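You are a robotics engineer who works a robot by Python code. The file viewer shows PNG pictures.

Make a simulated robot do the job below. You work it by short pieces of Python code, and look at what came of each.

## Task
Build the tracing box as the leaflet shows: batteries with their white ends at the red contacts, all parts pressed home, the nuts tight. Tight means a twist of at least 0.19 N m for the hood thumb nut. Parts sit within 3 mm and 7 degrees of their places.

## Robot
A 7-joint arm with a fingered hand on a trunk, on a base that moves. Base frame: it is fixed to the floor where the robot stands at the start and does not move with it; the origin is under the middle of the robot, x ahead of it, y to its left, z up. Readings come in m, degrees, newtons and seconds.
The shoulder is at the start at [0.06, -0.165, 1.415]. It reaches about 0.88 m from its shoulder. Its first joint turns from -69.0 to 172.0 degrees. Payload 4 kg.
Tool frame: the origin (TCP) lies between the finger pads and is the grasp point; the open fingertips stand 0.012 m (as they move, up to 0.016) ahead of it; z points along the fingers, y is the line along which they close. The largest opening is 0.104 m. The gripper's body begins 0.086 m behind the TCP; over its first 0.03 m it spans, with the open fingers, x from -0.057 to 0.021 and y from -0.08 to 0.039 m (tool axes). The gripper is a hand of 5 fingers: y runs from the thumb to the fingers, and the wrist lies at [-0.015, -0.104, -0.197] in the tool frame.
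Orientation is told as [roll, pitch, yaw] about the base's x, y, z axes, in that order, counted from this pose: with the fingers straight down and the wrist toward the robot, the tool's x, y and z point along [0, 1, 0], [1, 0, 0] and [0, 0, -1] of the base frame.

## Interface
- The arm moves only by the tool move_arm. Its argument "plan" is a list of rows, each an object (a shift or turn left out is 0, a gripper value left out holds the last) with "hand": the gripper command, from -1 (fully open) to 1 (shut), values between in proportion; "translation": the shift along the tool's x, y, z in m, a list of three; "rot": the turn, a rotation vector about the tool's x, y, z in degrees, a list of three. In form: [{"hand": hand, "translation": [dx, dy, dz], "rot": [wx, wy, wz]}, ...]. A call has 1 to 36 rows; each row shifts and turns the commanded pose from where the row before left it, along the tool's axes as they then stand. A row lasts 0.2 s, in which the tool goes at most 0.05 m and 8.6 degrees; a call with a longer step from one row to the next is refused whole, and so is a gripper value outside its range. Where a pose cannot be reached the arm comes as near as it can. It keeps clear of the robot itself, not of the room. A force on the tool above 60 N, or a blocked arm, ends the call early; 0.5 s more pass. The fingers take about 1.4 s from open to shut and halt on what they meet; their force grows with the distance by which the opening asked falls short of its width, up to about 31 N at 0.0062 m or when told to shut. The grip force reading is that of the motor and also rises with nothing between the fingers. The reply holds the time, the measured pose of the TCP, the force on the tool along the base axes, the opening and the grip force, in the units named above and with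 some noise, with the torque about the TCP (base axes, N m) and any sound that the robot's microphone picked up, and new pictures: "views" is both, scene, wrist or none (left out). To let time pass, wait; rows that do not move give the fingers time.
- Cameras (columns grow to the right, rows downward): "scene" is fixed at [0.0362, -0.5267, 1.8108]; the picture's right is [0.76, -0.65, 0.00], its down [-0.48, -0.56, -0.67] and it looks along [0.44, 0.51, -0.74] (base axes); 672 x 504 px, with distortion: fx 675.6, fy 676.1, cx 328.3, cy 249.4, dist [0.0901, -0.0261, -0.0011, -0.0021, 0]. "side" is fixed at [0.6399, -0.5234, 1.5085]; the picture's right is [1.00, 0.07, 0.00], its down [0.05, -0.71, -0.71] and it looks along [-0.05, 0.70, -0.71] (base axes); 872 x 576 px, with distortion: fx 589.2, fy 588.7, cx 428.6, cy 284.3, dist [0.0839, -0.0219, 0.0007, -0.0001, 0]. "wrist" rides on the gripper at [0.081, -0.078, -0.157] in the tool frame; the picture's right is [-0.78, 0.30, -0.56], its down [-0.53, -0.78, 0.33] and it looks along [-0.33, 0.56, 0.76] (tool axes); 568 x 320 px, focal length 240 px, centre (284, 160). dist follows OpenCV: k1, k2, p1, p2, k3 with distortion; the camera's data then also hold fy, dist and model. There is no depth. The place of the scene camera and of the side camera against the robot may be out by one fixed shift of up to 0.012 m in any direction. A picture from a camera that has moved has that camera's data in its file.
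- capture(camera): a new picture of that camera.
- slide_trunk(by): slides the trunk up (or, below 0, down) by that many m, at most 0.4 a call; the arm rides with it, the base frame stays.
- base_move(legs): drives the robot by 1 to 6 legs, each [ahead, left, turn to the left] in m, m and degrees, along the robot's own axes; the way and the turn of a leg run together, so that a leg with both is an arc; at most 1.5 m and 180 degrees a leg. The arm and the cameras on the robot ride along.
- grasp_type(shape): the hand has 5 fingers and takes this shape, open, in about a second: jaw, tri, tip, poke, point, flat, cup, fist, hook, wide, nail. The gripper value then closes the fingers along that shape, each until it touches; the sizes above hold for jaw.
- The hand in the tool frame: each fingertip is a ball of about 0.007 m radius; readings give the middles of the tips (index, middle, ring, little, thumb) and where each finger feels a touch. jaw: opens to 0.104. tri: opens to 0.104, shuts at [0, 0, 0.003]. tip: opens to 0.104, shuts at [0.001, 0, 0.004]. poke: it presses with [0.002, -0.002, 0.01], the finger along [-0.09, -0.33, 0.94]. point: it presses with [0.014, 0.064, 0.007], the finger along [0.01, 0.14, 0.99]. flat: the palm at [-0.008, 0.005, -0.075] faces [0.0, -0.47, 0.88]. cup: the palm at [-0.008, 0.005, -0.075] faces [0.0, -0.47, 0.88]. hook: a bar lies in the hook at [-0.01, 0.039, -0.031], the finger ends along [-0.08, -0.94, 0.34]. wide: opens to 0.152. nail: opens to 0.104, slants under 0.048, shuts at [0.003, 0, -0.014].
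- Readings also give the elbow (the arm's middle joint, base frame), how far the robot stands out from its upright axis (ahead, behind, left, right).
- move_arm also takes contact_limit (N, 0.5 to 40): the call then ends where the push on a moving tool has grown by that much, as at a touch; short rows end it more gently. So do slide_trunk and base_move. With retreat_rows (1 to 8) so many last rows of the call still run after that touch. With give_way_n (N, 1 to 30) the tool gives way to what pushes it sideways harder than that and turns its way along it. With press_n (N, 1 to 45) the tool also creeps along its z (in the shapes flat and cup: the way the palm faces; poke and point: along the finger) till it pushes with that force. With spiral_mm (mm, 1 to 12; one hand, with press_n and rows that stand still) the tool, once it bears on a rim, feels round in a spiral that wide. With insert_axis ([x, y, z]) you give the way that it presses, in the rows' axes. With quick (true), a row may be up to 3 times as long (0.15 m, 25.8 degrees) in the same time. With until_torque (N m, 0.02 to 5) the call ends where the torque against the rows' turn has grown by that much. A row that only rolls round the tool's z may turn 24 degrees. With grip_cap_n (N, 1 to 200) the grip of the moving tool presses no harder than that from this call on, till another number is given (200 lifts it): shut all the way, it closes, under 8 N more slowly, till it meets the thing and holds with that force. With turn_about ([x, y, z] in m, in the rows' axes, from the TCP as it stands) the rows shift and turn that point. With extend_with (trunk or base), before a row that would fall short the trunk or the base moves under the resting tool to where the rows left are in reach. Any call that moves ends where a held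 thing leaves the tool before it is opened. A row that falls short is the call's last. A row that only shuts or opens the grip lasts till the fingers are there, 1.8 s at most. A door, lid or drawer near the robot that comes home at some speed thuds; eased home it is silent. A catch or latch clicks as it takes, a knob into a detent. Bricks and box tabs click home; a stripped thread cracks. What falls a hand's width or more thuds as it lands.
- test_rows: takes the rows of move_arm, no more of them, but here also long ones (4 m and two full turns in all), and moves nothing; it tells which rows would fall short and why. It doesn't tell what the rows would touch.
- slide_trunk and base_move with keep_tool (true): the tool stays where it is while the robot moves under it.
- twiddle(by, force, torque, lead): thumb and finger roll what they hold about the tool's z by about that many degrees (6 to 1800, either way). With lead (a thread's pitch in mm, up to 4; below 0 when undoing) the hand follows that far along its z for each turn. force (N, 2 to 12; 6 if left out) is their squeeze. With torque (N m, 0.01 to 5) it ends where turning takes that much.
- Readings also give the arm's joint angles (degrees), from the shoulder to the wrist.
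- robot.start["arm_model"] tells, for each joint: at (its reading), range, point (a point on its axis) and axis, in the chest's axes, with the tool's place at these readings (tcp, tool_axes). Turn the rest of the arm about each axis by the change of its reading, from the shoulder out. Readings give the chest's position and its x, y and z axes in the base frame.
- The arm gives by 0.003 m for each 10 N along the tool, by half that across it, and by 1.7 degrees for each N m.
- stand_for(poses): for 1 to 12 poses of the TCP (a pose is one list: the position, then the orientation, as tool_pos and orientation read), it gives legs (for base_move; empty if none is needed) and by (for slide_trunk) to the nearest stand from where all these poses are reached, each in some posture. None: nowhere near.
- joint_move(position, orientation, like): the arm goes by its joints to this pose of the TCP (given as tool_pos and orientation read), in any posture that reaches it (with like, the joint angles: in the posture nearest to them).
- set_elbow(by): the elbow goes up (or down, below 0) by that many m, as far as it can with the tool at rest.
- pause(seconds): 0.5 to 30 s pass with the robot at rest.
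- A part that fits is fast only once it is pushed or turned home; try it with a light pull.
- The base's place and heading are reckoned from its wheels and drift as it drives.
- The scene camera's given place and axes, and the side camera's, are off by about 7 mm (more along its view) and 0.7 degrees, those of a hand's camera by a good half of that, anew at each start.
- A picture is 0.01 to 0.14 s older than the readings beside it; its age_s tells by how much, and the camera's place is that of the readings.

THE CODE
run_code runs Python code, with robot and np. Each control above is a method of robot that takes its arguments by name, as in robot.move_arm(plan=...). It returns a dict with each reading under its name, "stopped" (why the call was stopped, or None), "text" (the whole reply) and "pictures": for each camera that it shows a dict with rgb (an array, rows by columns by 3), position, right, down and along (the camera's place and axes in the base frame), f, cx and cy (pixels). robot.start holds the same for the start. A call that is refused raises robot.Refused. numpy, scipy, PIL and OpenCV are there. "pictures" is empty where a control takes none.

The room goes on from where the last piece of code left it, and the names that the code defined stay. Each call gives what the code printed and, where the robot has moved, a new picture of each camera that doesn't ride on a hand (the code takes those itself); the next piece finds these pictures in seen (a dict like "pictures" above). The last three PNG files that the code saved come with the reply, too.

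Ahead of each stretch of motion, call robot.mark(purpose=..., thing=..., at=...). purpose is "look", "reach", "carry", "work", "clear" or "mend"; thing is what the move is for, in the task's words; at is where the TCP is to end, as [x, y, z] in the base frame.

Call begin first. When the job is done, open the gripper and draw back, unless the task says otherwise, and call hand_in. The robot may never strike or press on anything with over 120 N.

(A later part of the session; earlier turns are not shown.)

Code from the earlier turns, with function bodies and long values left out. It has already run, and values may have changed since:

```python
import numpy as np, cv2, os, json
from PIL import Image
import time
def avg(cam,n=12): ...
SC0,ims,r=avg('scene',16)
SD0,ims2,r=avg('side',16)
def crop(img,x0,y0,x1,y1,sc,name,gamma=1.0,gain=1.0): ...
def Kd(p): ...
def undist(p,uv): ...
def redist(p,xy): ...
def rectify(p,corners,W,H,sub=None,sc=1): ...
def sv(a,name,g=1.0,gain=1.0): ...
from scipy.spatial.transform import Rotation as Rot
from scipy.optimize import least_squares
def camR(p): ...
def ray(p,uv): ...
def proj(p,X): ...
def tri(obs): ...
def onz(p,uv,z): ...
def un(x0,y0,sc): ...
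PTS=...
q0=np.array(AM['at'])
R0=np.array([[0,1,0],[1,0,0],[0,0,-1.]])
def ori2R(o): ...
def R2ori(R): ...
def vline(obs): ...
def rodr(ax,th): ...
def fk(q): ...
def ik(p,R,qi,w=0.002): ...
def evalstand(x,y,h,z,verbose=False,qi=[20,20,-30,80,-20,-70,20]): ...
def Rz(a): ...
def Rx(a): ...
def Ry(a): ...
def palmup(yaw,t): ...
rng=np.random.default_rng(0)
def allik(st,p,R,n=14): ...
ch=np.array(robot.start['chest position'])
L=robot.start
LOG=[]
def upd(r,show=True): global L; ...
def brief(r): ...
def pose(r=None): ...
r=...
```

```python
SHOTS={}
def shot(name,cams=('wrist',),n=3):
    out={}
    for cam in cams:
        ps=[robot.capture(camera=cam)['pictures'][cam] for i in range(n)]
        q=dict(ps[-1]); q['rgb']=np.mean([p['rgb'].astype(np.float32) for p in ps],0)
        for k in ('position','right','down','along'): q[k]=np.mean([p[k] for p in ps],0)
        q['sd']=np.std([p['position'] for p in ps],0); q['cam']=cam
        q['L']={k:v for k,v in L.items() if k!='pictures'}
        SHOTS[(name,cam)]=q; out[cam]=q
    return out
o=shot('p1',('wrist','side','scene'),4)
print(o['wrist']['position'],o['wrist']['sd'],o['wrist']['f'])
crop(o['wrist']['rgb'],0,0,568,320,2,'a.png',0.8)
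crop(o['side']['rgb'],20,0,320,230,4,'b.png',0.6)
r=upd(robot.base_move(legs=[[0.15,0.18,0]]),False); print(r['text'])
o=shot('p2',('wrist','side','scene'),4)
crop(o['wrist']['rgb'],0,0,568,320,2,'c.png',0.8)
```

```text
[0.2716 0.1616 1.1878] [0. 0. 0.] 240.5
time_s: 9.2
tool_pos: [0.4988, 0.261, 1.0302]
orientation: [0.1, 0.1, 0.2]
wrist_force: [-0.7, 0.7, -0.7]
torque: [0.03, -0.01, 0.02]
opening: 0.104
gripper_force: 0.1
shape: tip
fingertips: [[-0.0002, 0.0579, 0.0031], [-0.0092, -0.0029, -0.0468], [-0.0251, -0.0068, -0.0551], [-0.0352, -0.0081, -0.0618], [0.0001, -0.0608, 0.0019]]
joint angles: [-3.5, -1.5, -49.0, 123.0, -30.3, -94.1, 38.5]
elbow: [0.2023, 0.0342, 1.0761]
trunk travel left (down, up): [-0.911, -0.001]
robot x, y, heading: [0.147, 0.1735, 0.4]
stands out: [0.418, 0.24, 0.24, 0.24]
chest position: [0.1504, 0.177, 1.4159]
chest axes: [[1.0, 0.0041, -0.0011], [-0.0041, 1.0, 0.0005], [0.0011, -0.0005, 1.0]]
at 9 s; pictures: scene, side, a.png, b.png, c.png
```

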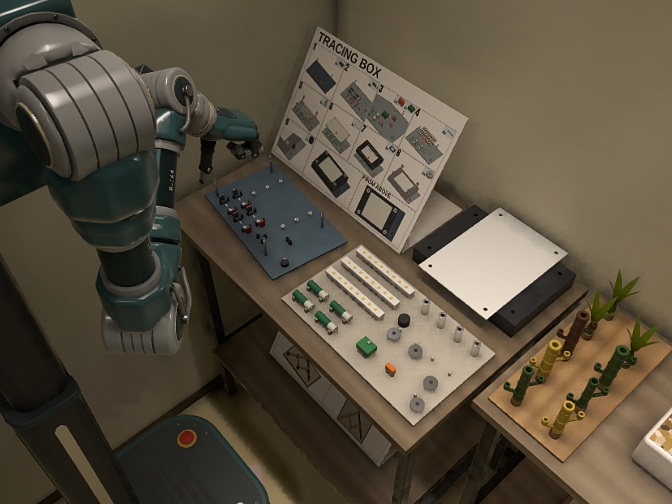

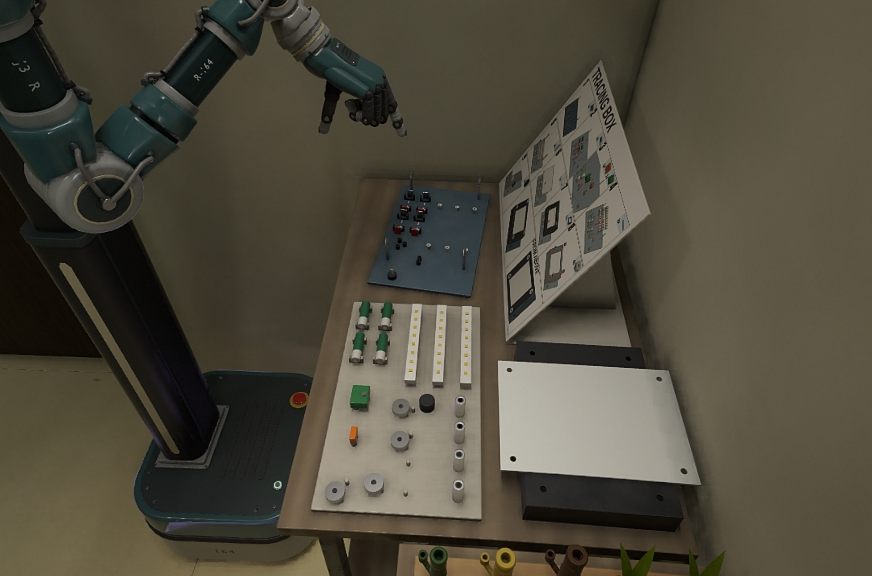

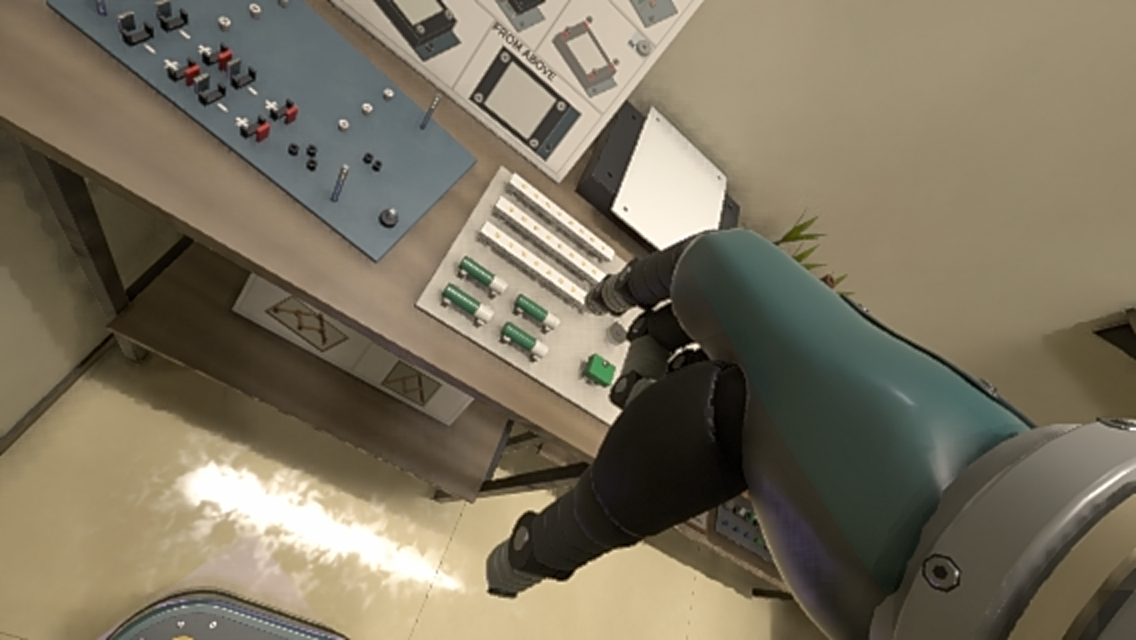

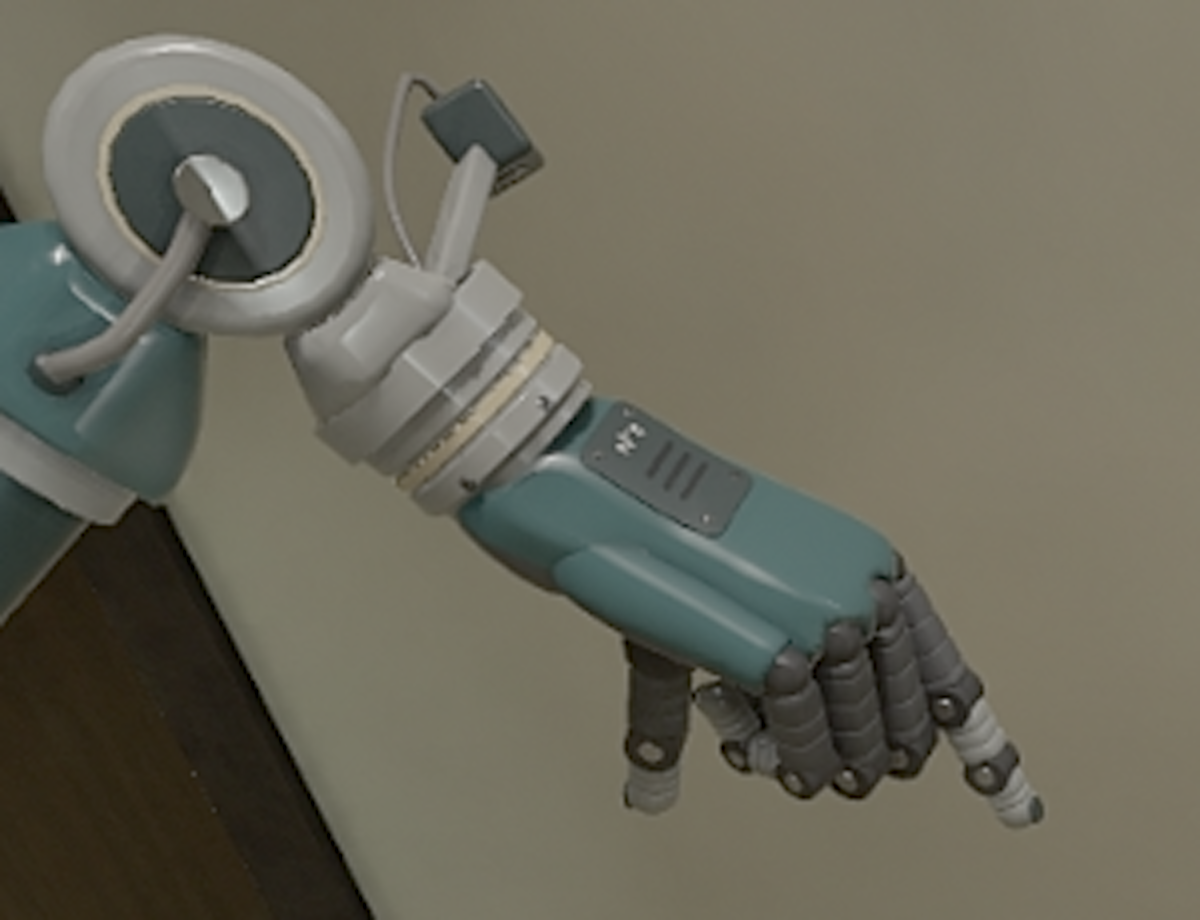

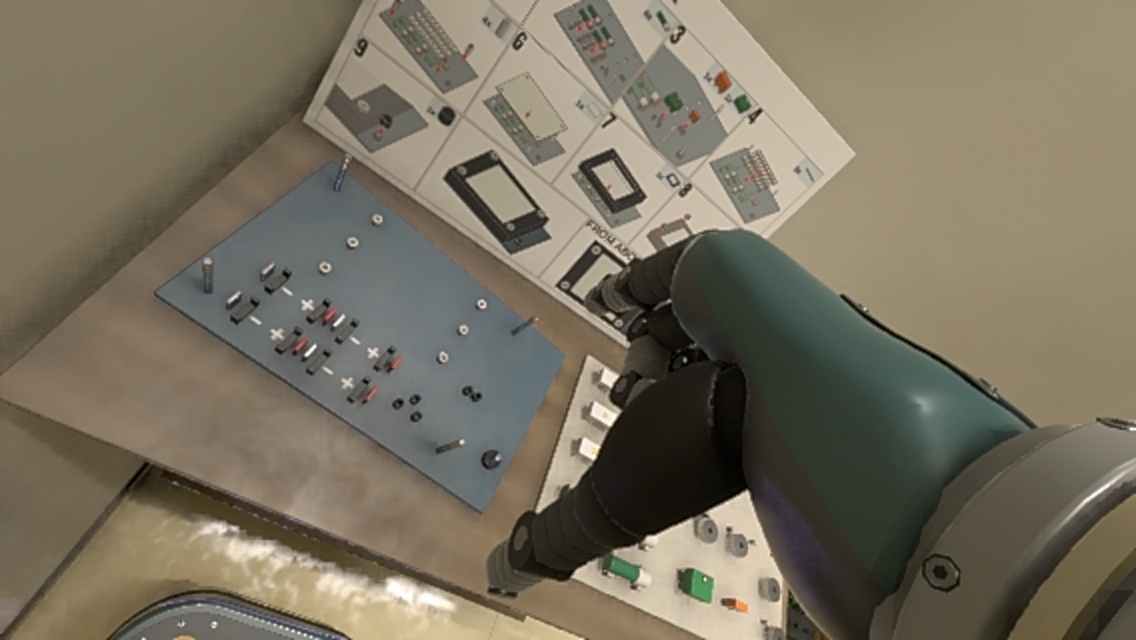

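```python
r=upd(robot.slide_trunk(by=-0.07))
o=shot('p3',('wrist','side','scene'),4)
crop(o['wrist']['rgb'],40,50,320,290,4,'a.png',0.8)
def plan(wps,v=0.045,w=8.0,ease=True,start=None,tail=0):
    """wps: list of (p,R[,hand]); smooth path through rounded corners; returns rows"""
    p0,Rc=start or pose()
    P=[p0]+[np.array(x[0],float) for x in wps]; Rs=[Rc]+[x[1] for x in wps]
    Hs=[HAND]
    for x in wps: Hs.append(x[2] if len(x)>2 and x[2] is not None else Hs[-1])
    vs=[(x[3] if len(x)>3 else v) for x in wps]
    T=[0]
    for i in range(len(wps)):
        T.append(T[-1]+max(np.linalg.norm(P[i+1]-P[i])/vs[i],np.degrees(np.linalg.norm(Rot.from_matrix(Rs[i].T@Rs[i+1]).as_rotvec()))/w,0.3))
    n=max(1,int(np.ceil(T[-1]-1e-6)))
    def at(t):
        t=min(max(t,0),T[-1]); i=min(np.searchsorted(T,t,side='right')-1,len(wps)-1); s_=(t-T[i])/(T[i+1]-T[i])
        return P[i]+(P[i+1]-P[i])*s_, Rs[i]@Rot.from_rotvec(s_*Rot.from_matrix(Rs[i].T@Rs[i+1]).as_rotvec()).as_matrix(), Hs[i]+(Hs[i+1]-Hs[i])*s_
    ts=np.linspace(0,T[-1],n+1)
    if ease and n>=3:
        inc=np.r_[0.5,np.ones(n-1),0.5]; ts=np.r_[0,np.cumsum(inc)]/inc.sum()*T[-1]
    rows=[];pp,RR=p0,Rc
    for t in ts[1:]:
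        p,R,h=at(t)
        rows.append({'hand':float(np.clip(h,-1,1)),'translation':[float(x) for x in RR.T@(p-pp)],'rot':[float(x) for x in np.degrees(Rot.from_matrix(RR.T@R).as_rotvec())]})
        pp,RR=p,R
    for i in range(tail): rows.append({'hand':rows[-1]['hand']})
    return rows
HAND=-1.0
def mv(rows,show=True,**kw):
    global HAND
    r=robot.move_arm(plan=rows,**kw)
    hs=[x['hand'] for x in rows if 'hand' in x]
    if hs: HAND=hs[-1]
    return upd(r,show)
def hop(o): return 1-2*o/0.104
def Y(yaw,roll=0,pitch=0): return Rz(yaw)@Ry(pitch)@Rx(roll)@R0
print(robot.test_rows(plan=plan([([0.52,0.11,0.89],Y(0),hop(0.03))]))['text'])
```

```text
time_s=10.6 | tool_p=[0.4987, 0.2612, 0.9609] | orient=[0.2, 0.0, 0.1] | wrist_=[-0.9, 0.6, -1.1] | torque=[0.0, -0.02, 0.0] | openin=0.104 | grippe=0.0 | stoppe=None
every row is in reach
fingertips at the last pose, as now bent (base frame): [[0.577, 0.108, 0.887], [0.516, 0.099, 0.936], [0.512, 0.083, 0.944], [0.511, 0.072, 0.951], [0.459, 0.108, 0.887]]
at 11 s; pictures: scene, side, a.png
```

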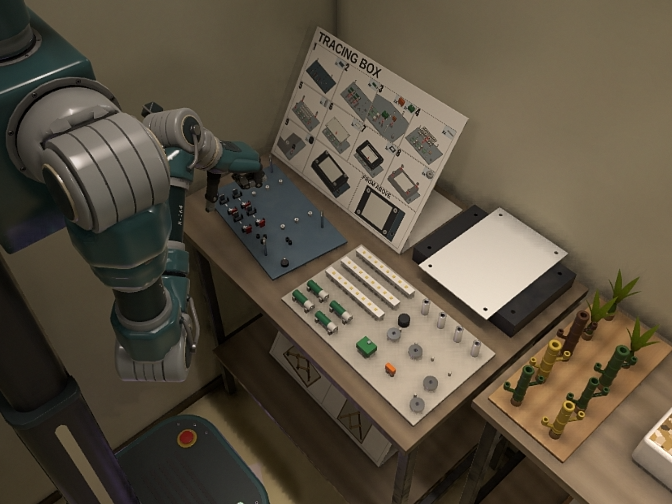

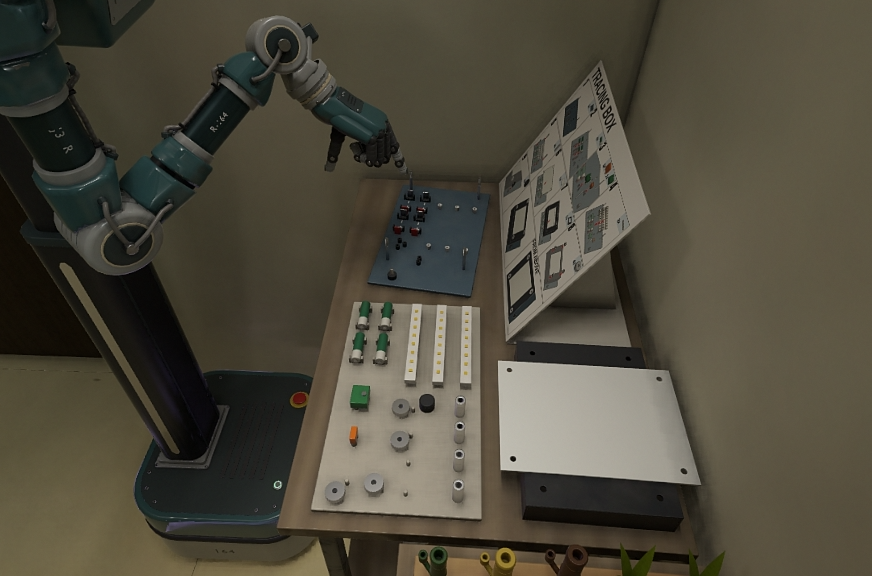

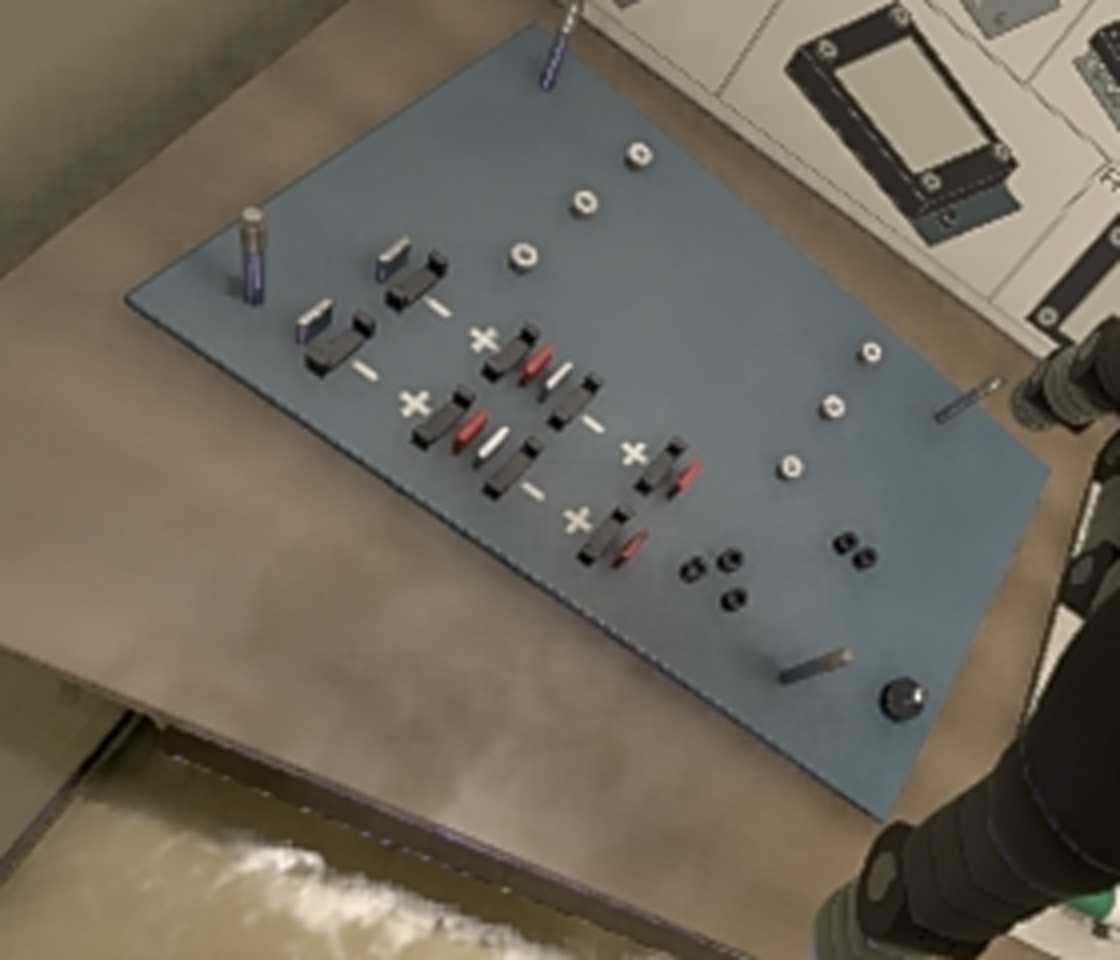

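```python
r=mv(plan([([0.535,0.083,0.885],Y(0,10),hop(0.024))],tail=1))
print(r['fingertips'],r['joint angles'],r['elbow'])
o=shot('p4',('wrist','side','scene'),4)
crop(o['wrist']['rgb'],0,0,568,320,2,'a.png',0.8)
crop(o['wrist']['rgb'],170,110,370,300,5,'b.png',0.8)
crop(o['side']['rgb'],280,170,460,380,5,'c.png',0.6)
```

```text
time_s=12.5 | tool_p=[0.535, 0.0816, 0.8873] | orient=[9.9, -0.1, -0.3] | wrist_=[1.6, -0.1, -0.8] | torque=[0.01, 0.02, -0.01] | openin=0.0272 | grippe=16.7 | stoppe=None
   > joints allow a turn about the tool's z of: [90.0, -280.0]
[[0.0018, 0.0174, 0.0038], [-0.0084, -0.0043, -0.047], [-0.0251, -0.0068, -0.0551], [-0.0366, -0.0074, -0.0616], [-0.0004, -0.0213, 0.0037]] [-8.6, 34.2, -29.9, 123.8, 4.6, -63.6, 48.6] [0.1831, -0.1695, 1.0574]
at 12 s; pictures: scene, side, a.png, b.png, c.png
```

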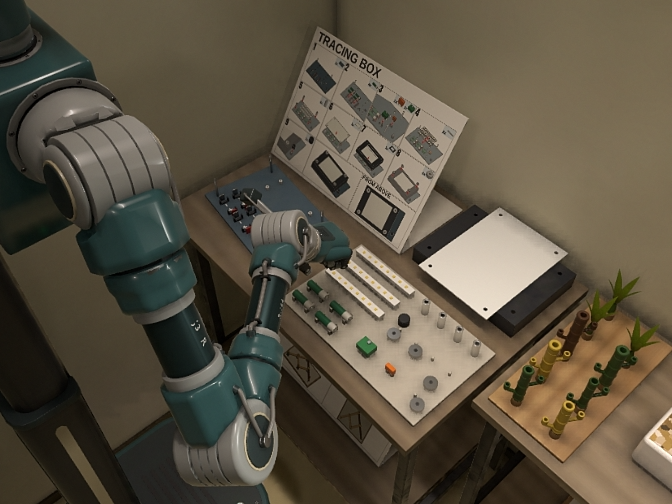

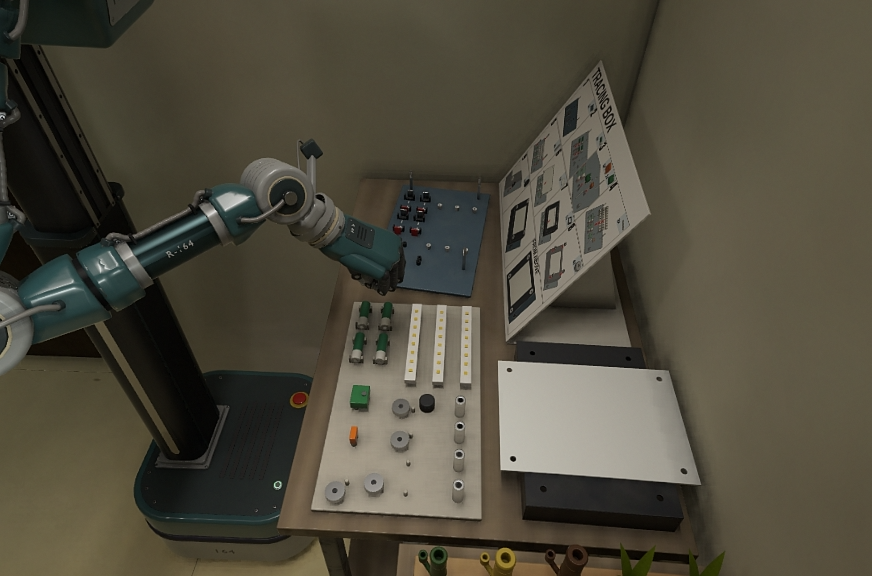

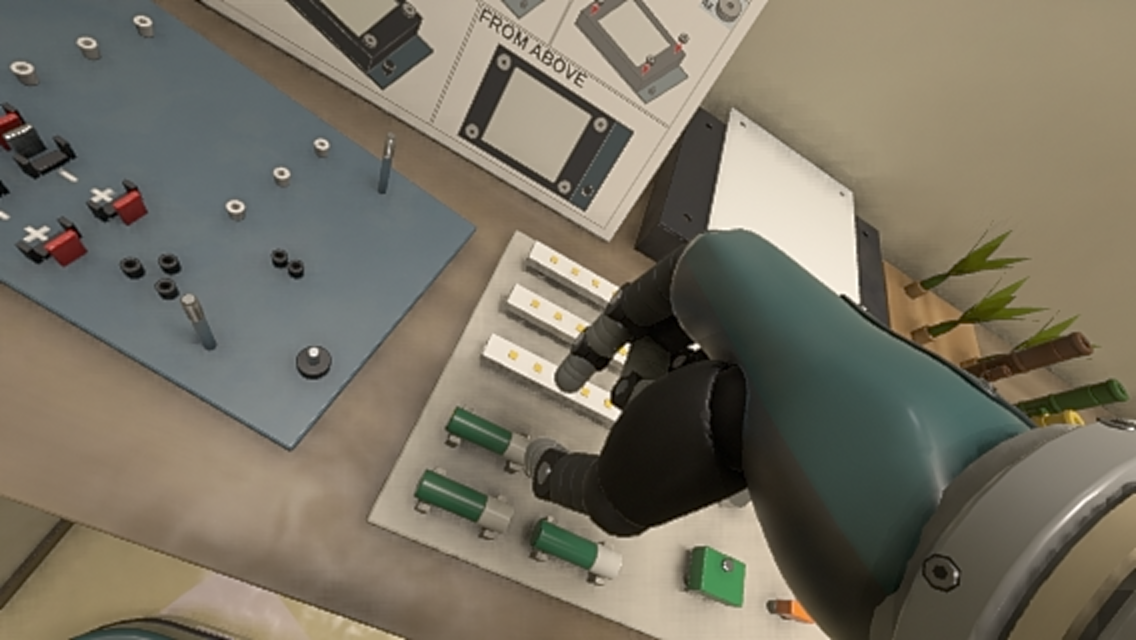

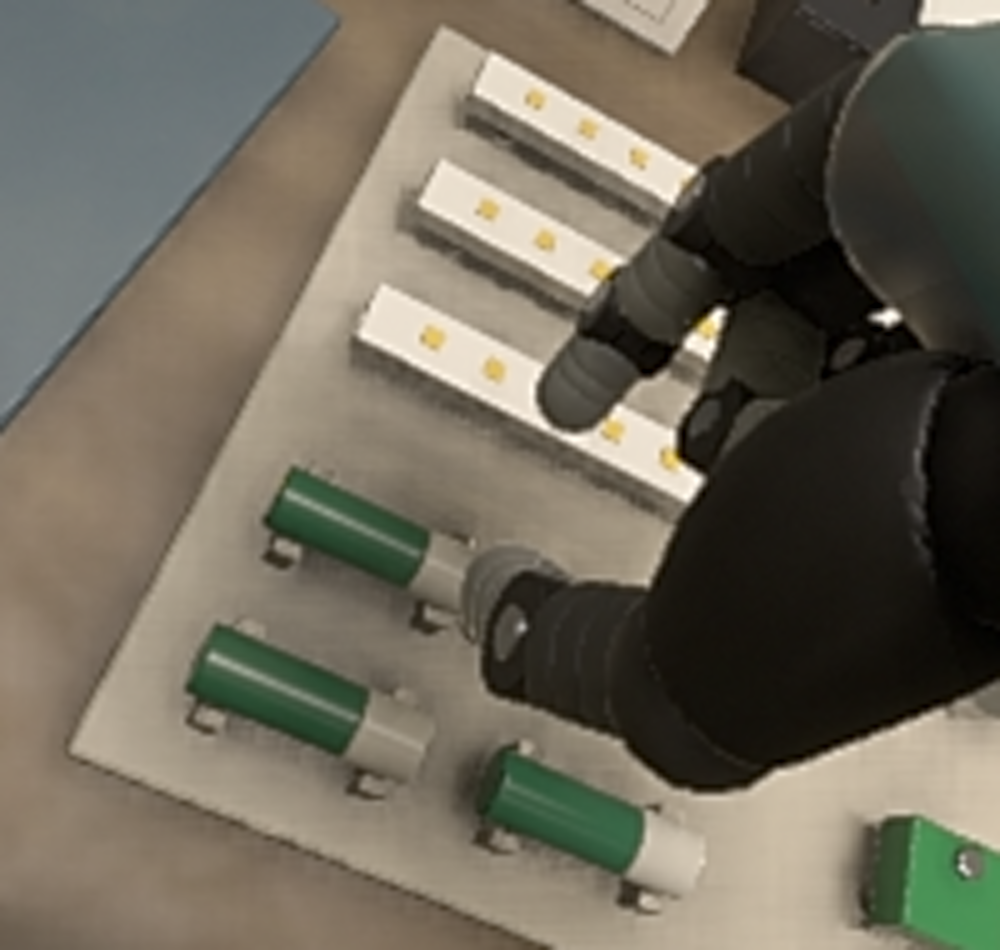

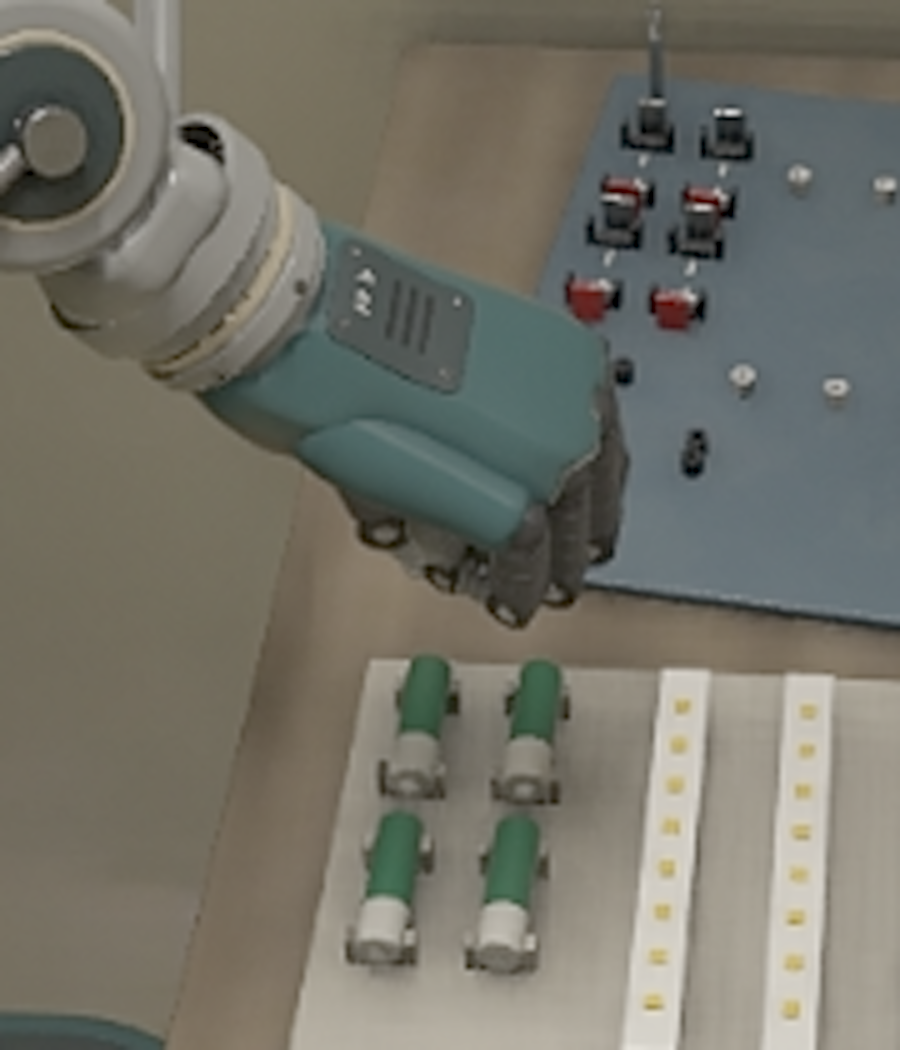

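```python
for nm in ('p1','p2','p3','p4'):
    q=SHOTS[(nm,'wrist')]; p,R=pose(q['L'])
    print(nm,R.T@(q['position']-p),np.degrees(Rot.from_matrix(R.T@camR(q)).as_rotvec()))
X0={}
for k,(u1,u2) in PTS.items(): X0[k]=tri([(SC0,u1),(SD0,u2)])[0]
TY={}
for i in (1,2,3):
    A,B=X0[f'l{i}a'],X0[f'l{i}b']
    for j in range(8): X0[f'L{i}{j}']=A+(B-A)*j/7; TY[f'L{i}{j}']='led'
for k in ('s1L','s2L','s3L','s1R','s2R','s3R'): TY[k]='ring'
for k in ('dNL','dNR','dFL','dFR','hNL','hNR','hFL','hFR','sp1','sp2','sp3','sp4','n1','n2','n3','n4'): TY[k]='dark'
w3=un(40,50,4); W3=SHOTS[('p3','wrist')]
for k,uv in {'P11':(415,404),'P21':(483,339),'P12':(577,520),'P22':(634,454),'M11':(365,371),'M21':(438,307),'M12':(533,491),'M22':(594,424)}.items():
    X0[k]=onz(W3,w3(*uv),0.814); TY[k]='white'
def overlay(p,pts,box,sc,name,labels=True,g=0.8,cols=None):
    x0,y0,x1,y1=box
    a_=cv2.resize(np.asarray(p['rgb'],np.float32)[y0:y1,x0:x1],None,fx=sc,fy=sc,interpolation=cv2.INTER_CUBIC)
    a_=np.ascontiguousarray((np.clip(a_/255,0,1)**g*255).astype(np.uint8))
    for k,uv in pts.items():
        u,v=(uv[0]-x0+.5)*sc-.5,(uv[1]-y0+.5)*sc-.5
        if not(-50<u<4000 and -50<v<4000): continue
        cv2.drawMarker(a_,(int(round(u)),int(round(v))),(255,0,255),cv2.MARKER_CROSS,7,1)
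        if labels: cv2.putText(a_,str(k),(int(u)+5,int(v)-5),cv2.FONT_HERSHEY_SIMPLEX,0.4,(255,255,0),1)
    if name: Image.fromarray(a_).save(name)
    return a_
for nm,fn in (('p2','a.png'),('p4','b.png'),('p1','c.png')):
    q=SHOTS[(nm,'wrist')]
    overlay(q,{k:proj(q,X0[k])[0] for k in TY},(0,0,420,320),3,fn)
```

```text
p1 [ 0.0812 -0.0792 -0.1586] [-38.5758  38.4619 143.5178]
p2 [ 0.0796 -0.0786 -0.1565] [-38.6476  38.4056 143.7181]
p3 [ 0.0798 -0.0772 -0.1583] [-38.6259  38.3667 143.6881]
p4 [ 0.0819 -0.0781 -0.1558] [-38.6127  38.2814 143.5345]
at 12 s; pictures: a.png, b.png, c.png
```

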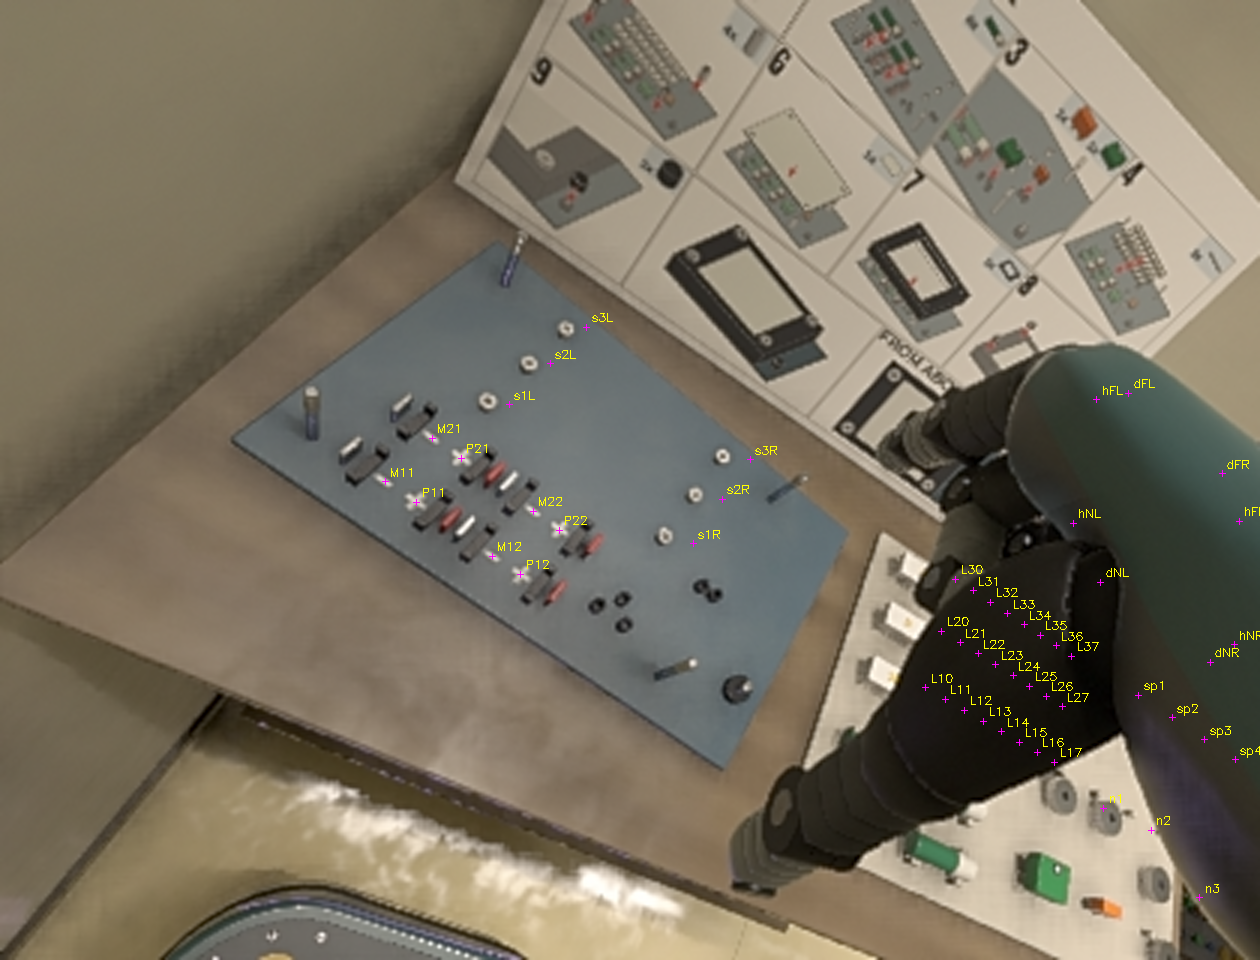

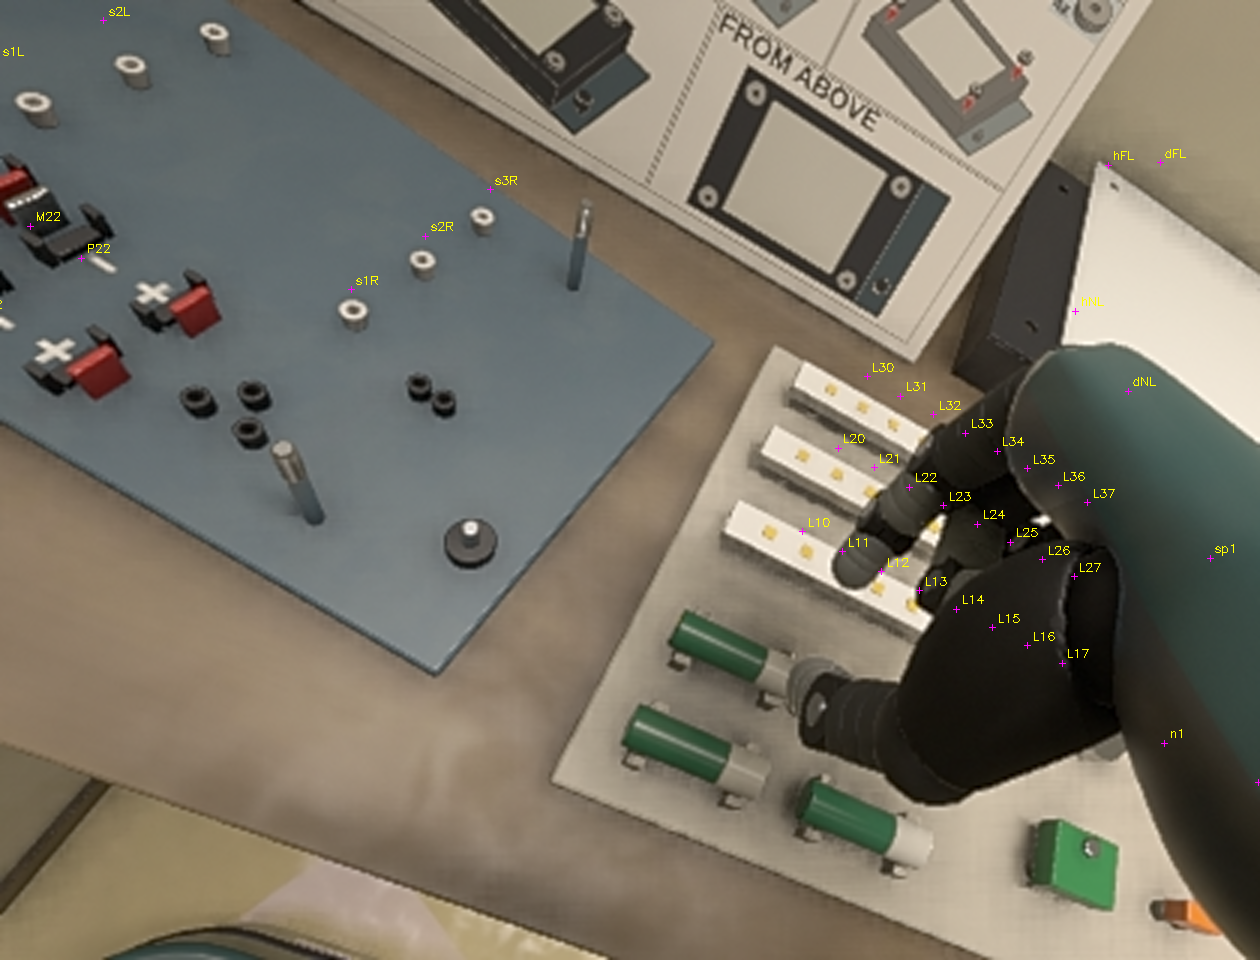

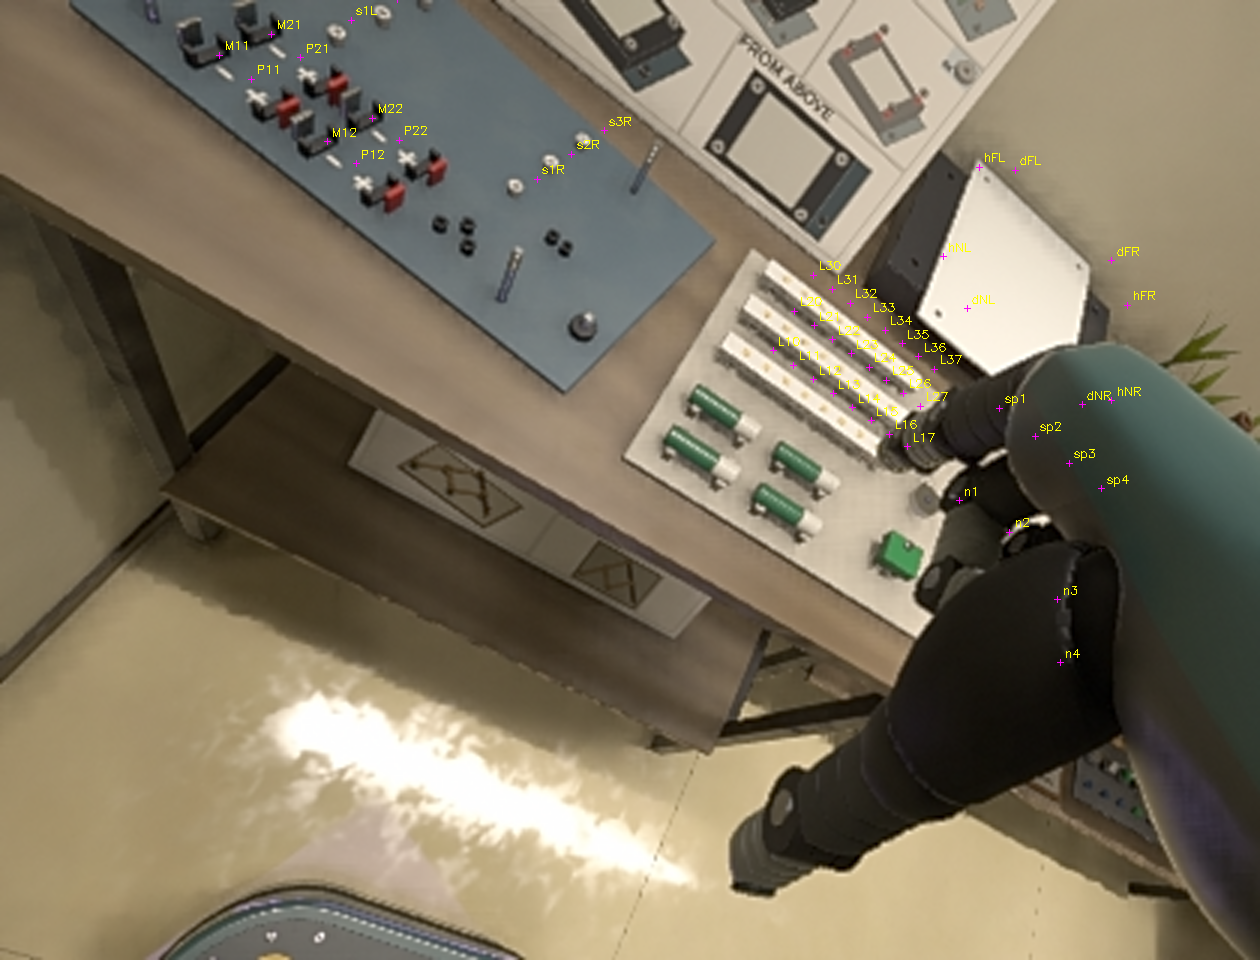

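```python
IMG={'scene':SC0,'side':SD0}
for nm in ('p1','p2','p3','p4'): IMG[nm]=SHOTS[(nm,'wrist')]
SC0['cam']='scene';SD0['cam']='side'
OBS={}  # (img,pt)->(uv,sigma)
for k,(u1,u2) in PTS.items():
    if k[0]=='l' or k in('b11','b21','or','r12','r22','k11','k21','k12','k22'): continue
    OBS[('scene',k)]=(np.array(u1),0.6);OBS[('side',k)]=(np.array(u2),0.6)
for i in (1,2,3):
    for j,t_ in ((0,'a'),(7,'b')):
        OBS[('scene',f'L{i}{j}')]=(np.array(PTS[f'l{i}{t_}'][0]),0.5);OBS[('side',f'L{i}{j}')]=(np.array(PTS[f'l{i}{t_}'][1]),0.5)
u3=un(0,0,3)
def addobs(im,fn,d,s=0.5):
    for k,uv in d.items(): OBS[(im,k)]=(np.array(fn(*uv)),s)
addobs('p2',u3,dict(s1L=(488,400),s2L=(529,363),s3L=(566,328),s1R=(665,536),s2R=(695,494),s3R=(723,456),bNL=(232,438),bFL=(499,241),bFR=(848,534),bNR=(722,769),tFL=(880,532),gdot=(1056,868),n1=(1061,793),n2=(1107,815),n3=(1157,882),P11=(416,501),P21=(460,457),P12=(520,574),P22=(559,529)))
addobs('p4',u3,dict(s1L=(33,102),s2L=(130,66),s3L=(214,33),s1R=(352,311),s2R=(422,261),s3R=(483,217),P22=(153,294),P12=(55,351),M22=(100,264),bFR=(713,342),bNR=(436,673),tFL=(775,346),tNL=(552,779),L10=(769,532),L20=(802,455),L30=(831,389),hNL=(1031,326),hFL=(1063,188),dFL=(1114,185),gdot=(1091,847),shaft=(470,527)))
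addobs('p1',u3,dict(s1L=(337,33),s2L=(382,13),s1R=(516,186),s2R=(551,161),s3R=(582,139),P11=(257,98),P21=(307,75),P12=(363,184),P22=(407,158),M11=(225,74),M21=(277,51),M12=(334,161),M22=(379,136),bFR=(715,241),bNR=(565,391),tFL=(753,250),tNL=(624,456),hNL=(914,262),hFL=(950,176),dNL=(938,313),dFL=(987,179),dFR=(1079,267)))
addobs('p3',w3,dict(s1L=(523,256),s2L=(584,203),s3L=(639,154),s1R=(791,466),s2R=(833,405),s3R=(871,351),bNL=(126,297),bFL=(535,21),bFR=(1051,467),bNR=(884,820),P11=(415,404),P21=(483,339),P12=(577,520),P22=(634,454),M11=(365,371),M21=(438,307),M12=(533,491),M22=(594,424)))
OFF=np.array([0.0808,-0.0782,-0.1572]); RTC=Rot.from_rotvec(np.radians([-38.62,38.38,143.6])).as_matrix()
CAL={'scene':np.zeros(6),'side':np.zeros(6),'wrist':np.zeros(6),'odo':np.zeros(3)}
PRE={'p1'}
def rv(v): return cv2.Rodrigues(np.asarray(v,float))[0]
def cal(p,C=None,pre=False,d=None):
    """calibrated copy of a picture dict"""
    C=C or CAL; cam=p['cam']; c_=C[cam]; R=p.setdefault('_R',camR(p)); pos=np.array(p['position'],float)
    if cam=='wrist':
        Rt=R@RTC.T; pos=pos+Rt@c_[:3]; R=R@rv(c_[3:])
        if pre:
            o_=C['odo'];Rr=rv([0,0,o_[2]]);pos=Rr@pos+[o_[0],o_[1],0];R=Rr@R
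        if d is not None: pos=pos+d[:3];R=rv(d[3:])@R
    else: pos=pos+c_[:3];R=R@rv(c_[3:])
    q=dict(p);q.update(position=pos,right=R[:,0],down=R[:,1],along=R[:,2],_R=R);return q
def fproj(p,X):
    c_=(np.asarray(X).reshape(-1,3)-p['position'])@p['_R'];x=c_[:,0]/c_[:,2];y=c_[:,1]/c_[:,2]
    if 'dist' in p:
        k1,k2,p1,p2,k3=p['dist'];r2=x*x+y*y;f_=1+k1*r2+k2*r2*r2+k3*r2**3
        x,y=x*f_+2*p1*x*y+p2*(r2+2*x*x),y*f_+p1*(r2+2*y*y)+2*p2*x*y
    return np.c_[p['f']*x+p['cx'],p.get('fy',p['f'])*y+p['cy']]
LEVEL=[['bNL','bFL','bFR','bNR','P11','P21','P12','P22','M11','M21','M12','M22'],['s1L','s2L','s3L','s1R','s2R','s3R'],['tNL','tFL','tFR','tNR'],[f'L{i}{j}' for i in (1,2,3) for j in range(8)],['dNL','dNR','dFL','dFR','dcNL','dcNR','dcFL','dcFR'],['hNL','hNR','hFL','hFR'],['sp1','sp2','sp3','sp4'],['n1','n2','n3','n4'],['pNLt','pFLt','pFRt','pNRt']]
XM=dict(X0); DSH={}; EXTRA=[]
def BA(sp=0.0003,sr=0.04,verbose=True):
    from collections import Counter
    cnt=Counter(k for _,k in OBS); names=[k for k in cnt if cnt[k]>=2]; ix={k:i for i,k in enumerate(names)}
    ims=sorted({i for i,_ in OBS}); wim=[i for i in ims if IMG[i]['cam']=='wrist']
    by={i:[k for (j,k) in OBS if j==i and k in ix] for i in ims}
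    I={i:np.array([ix[k] for k in by[i]]) for i in ims};U={i:np.array([OBS[(i,k)][0] for k in by[i]]) for i in ims};S={i:np.array([OBS[(i,k)][1] for k in by[i]])[:,None] for i in ims}
    lv=[[ix[k] for k in g_ if k in ix] for g_ in LEVEL]; lv=[g_ for g_ in lv if len(g_)>1]
    n0=21+6*len(wim)
    def unp(x): return {'scene':x[:6],'side':x[6:12],'wrist':x[12:18],'odo':x[18:21]},{i:x[21+6*j:27+6*j] for j,i in enumerate(wim)},x[n0:].reshape(-1,3)
    def res(x,parts=False):
        C,D,X=unp(x);out=[];pp={}
        for i in ims:
            e_=fproj(cal(IMG[i],C,i in PRE,D.get(i)),X[I[i]])-U[i];pp[i]=e_;out.append((e_/S[i]).ravel())
        if parts: return pp
        out+= [C['scene']/np.r_[[0.012]*3,[0.012]*3],C['side']/np.r_[[0.012]*3,[0.012]*3],C['wrist']/np.r_[[0.003]*3,[0.006]*3],C['odo']/[0.005,0.005,0.01]]
        out+=[D[i]/np.r_[[sp]*3,[np.radians(sr)]*3] for i in wim]
        out+=[(X[g_,2]-X[g_,2].mean())/0.0003 for g_ in lv]
        for fn in EXTRA: out.append(fn(C,X,ix))
        return np.concatenate(out)
    x0=np.r_[CAL['scene'],CAL['side'],CAL['wrist'],CAL['odo'],np.concatenate([DSH.get(i,np.zeros(6)) for i in wim]),np.concatenate([XM[k] for k in names])]
    r_=least_squares(res,x0,x_scale=0.001,loss='soft_l1',f_scale=2.0,max_nfev=25)
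    C,D,X=unp(r_.x);CAL.update({k:v.copy() for k,v in C.items()});DSH.update(D)
    for k in names: XM[k]=X[ix[k]].copy()
    if verbose:
        sd=np.sqrt(np.diag(np.linalg.pinv(r_.jac.T@r_.jac)))
        for k in ('scene','side','wrist'): print(k,CAL[k][:3]*1000,np.degrees(CAL[k][3:]))
        print('wrist sd',sd[12:15]*1000,np.degrees(sd[15:18]),'odo',CAL['odo'])
        pp=res(r_.x,True)
        for i in ims:
            n_=np.linalg.norm(pp[i],axis=1);j=n_.argmax();print(i,len(n_),'rms',round(np.sqrt((n_**2).mean()),2),'worst',by[i][j],round(n_[j],2),(np.round(D[i][:3]*1000,2),np.round(np.degrees(D[i][3:]),2)) if i in D else '')
t=time.time();BA();print(time.time()-t)
for k in ('bNL','bNR','s1L','s3R','tNL','L10','dNL','P12','pNRt'): print(k,XM[k],X0[k])
```

```text
scene [5.2955 5.1734 0.7747] [-0.722   0.0644  0.5928]
side [ 6.7817 -4.5498 -9.6045] [-0.1013  0.2535  0.2282]
wrist [ 2.6358 -0.7519 -0.2862] [0.0304 0.3312 0.0175]
wrist sd [2.7584 2.8955 2.631 ] [0.1288 0.1406 0.162 ] odo [-0.0007 -0.0047  0.0032]
p1 22 rms 0.23 worst tFL 0.44 (array([-0.  , -0.02, -0.11]), array([-0.  ,  0.02,  0.  ]))
p2 19 rms 0.29 worst bFR 0.62 (array([0.2 , 0.07, 0.2 ]), array([-0.01, -0.04,  0.02]))
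p3 18 rms 0.32 worst bFR 0.81 (array([-0.35, -0.06, -0.23]), array([-0.  ,  0.05, -0.01]))
p4 21 rms 0.25 worst bFR 0.49 (array([0.11, 0.  , 0.15]), array([ 0.01, -0.03, -0.01]))
scene 60 rms 0.33 worst bNL 1.04 
side 60 rms 0.26 worst bNL 0.78 
8.894294023513794
bNL [0.5341 0.4617 0.7869] [0.524  0.446  0.8133]
bNR [0.4985 0.1772 0.7869] [0.4915 0.1663 0.8151]
s1L [0.6125 0.388  0.7948] [0.6014 0.3751 0.8233]
s3R [0.665  0.2609 0.7949] [0.6536 0.2507 0.8236]
tNL [0.483  0.1292 0.7863] [0.4758 0.1202 0.8139]
L10 [0.5891 0.0991 0.8049] [0.5802 0.0913 0.8324]
dNL [ 0.7294 -0.0196  0.8216] [ 0.7178 -0.025   0.8508]
P12 [0.541  0.3248 0.787 ] [0.5314 0.325  0.814 ]
pNRt [0.527  0.2357 0.8369] [0.5184 0.2249 0.8636]
at 12 s; pictures: none, as the robot has not moved
```

```python
def tpose(q):
    Rt=camR(q)@RTC.T; return np.array(q['position'])-Rt@OFF,Rt
def circ(a_,p,X,r_,box,sc,col=(255,0,255)):
    d_=X-p['position'];D=np.linalg.norm(d_);d_/=D;e1=np.cross(d_,[0,0,1.]);e1/=np.linalg.norm(e1);e2=np.cross(d_,e1)
    th=np.linspace(0,2*np.pi,28,endpoint=False);P=X+r_*(np.outer(np.cos(th),e1)+np.outer(np.sin(th),e2))
    dots(a_,p,P,box,sc,col)
def dots(a_,p,P,box,sc,col=(255,0,255),rad=1):
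    for u,v in fproj(p,P):
        cv2.circle(a_,(int(round(((u-box[0]+.5)*sc-.5)*4)),int(round(((v-box[1]+.5)*sc-.5)*4))),rad*4,col,-1,cv2.LINE_AA,2)
def tipview(nm,cam,half,sc,g=0.6):
    p,R=tpose(SHOTS[(nm,'wrist')]);q=cal(SHOTS[(nm,cam)],pre=False);ft=np.array(q['L']['fingertips']);out=[]
    for j in (0,4):
        X=p+R@ft[j]
        if nm in PRE and cam!='wrist': X=rv([0,0,CAL['odo'][2]])@X+[CAL['odo'][0],CAL['odo'][1],0]
        u,v=np.round(fproj(q,X)[0]).astype(int);v=min(v,q['rgb'].shape[0]-half);box=(u-half,v-half,u+half,v+half)
        a_=overlay(q,{},box,sc,None,g=g);circ(a_,q,X,0.007,box,sc);out.append(a_)
    return np.hstack(out)
Image.fromarray(np.vstack([tipview('p4','wrist',25,10),tipview('p3','wrist',25,10)])).save('a.png')
Image.fromarray(np.vstack([np.hstack([tipview(n,'side',14,10),tipview(n,'scene',14,10)]) for n in ('p1','p2','p3')])).save('b.png')
```

```text
at 12 s; pictures: a.png, b.png
```

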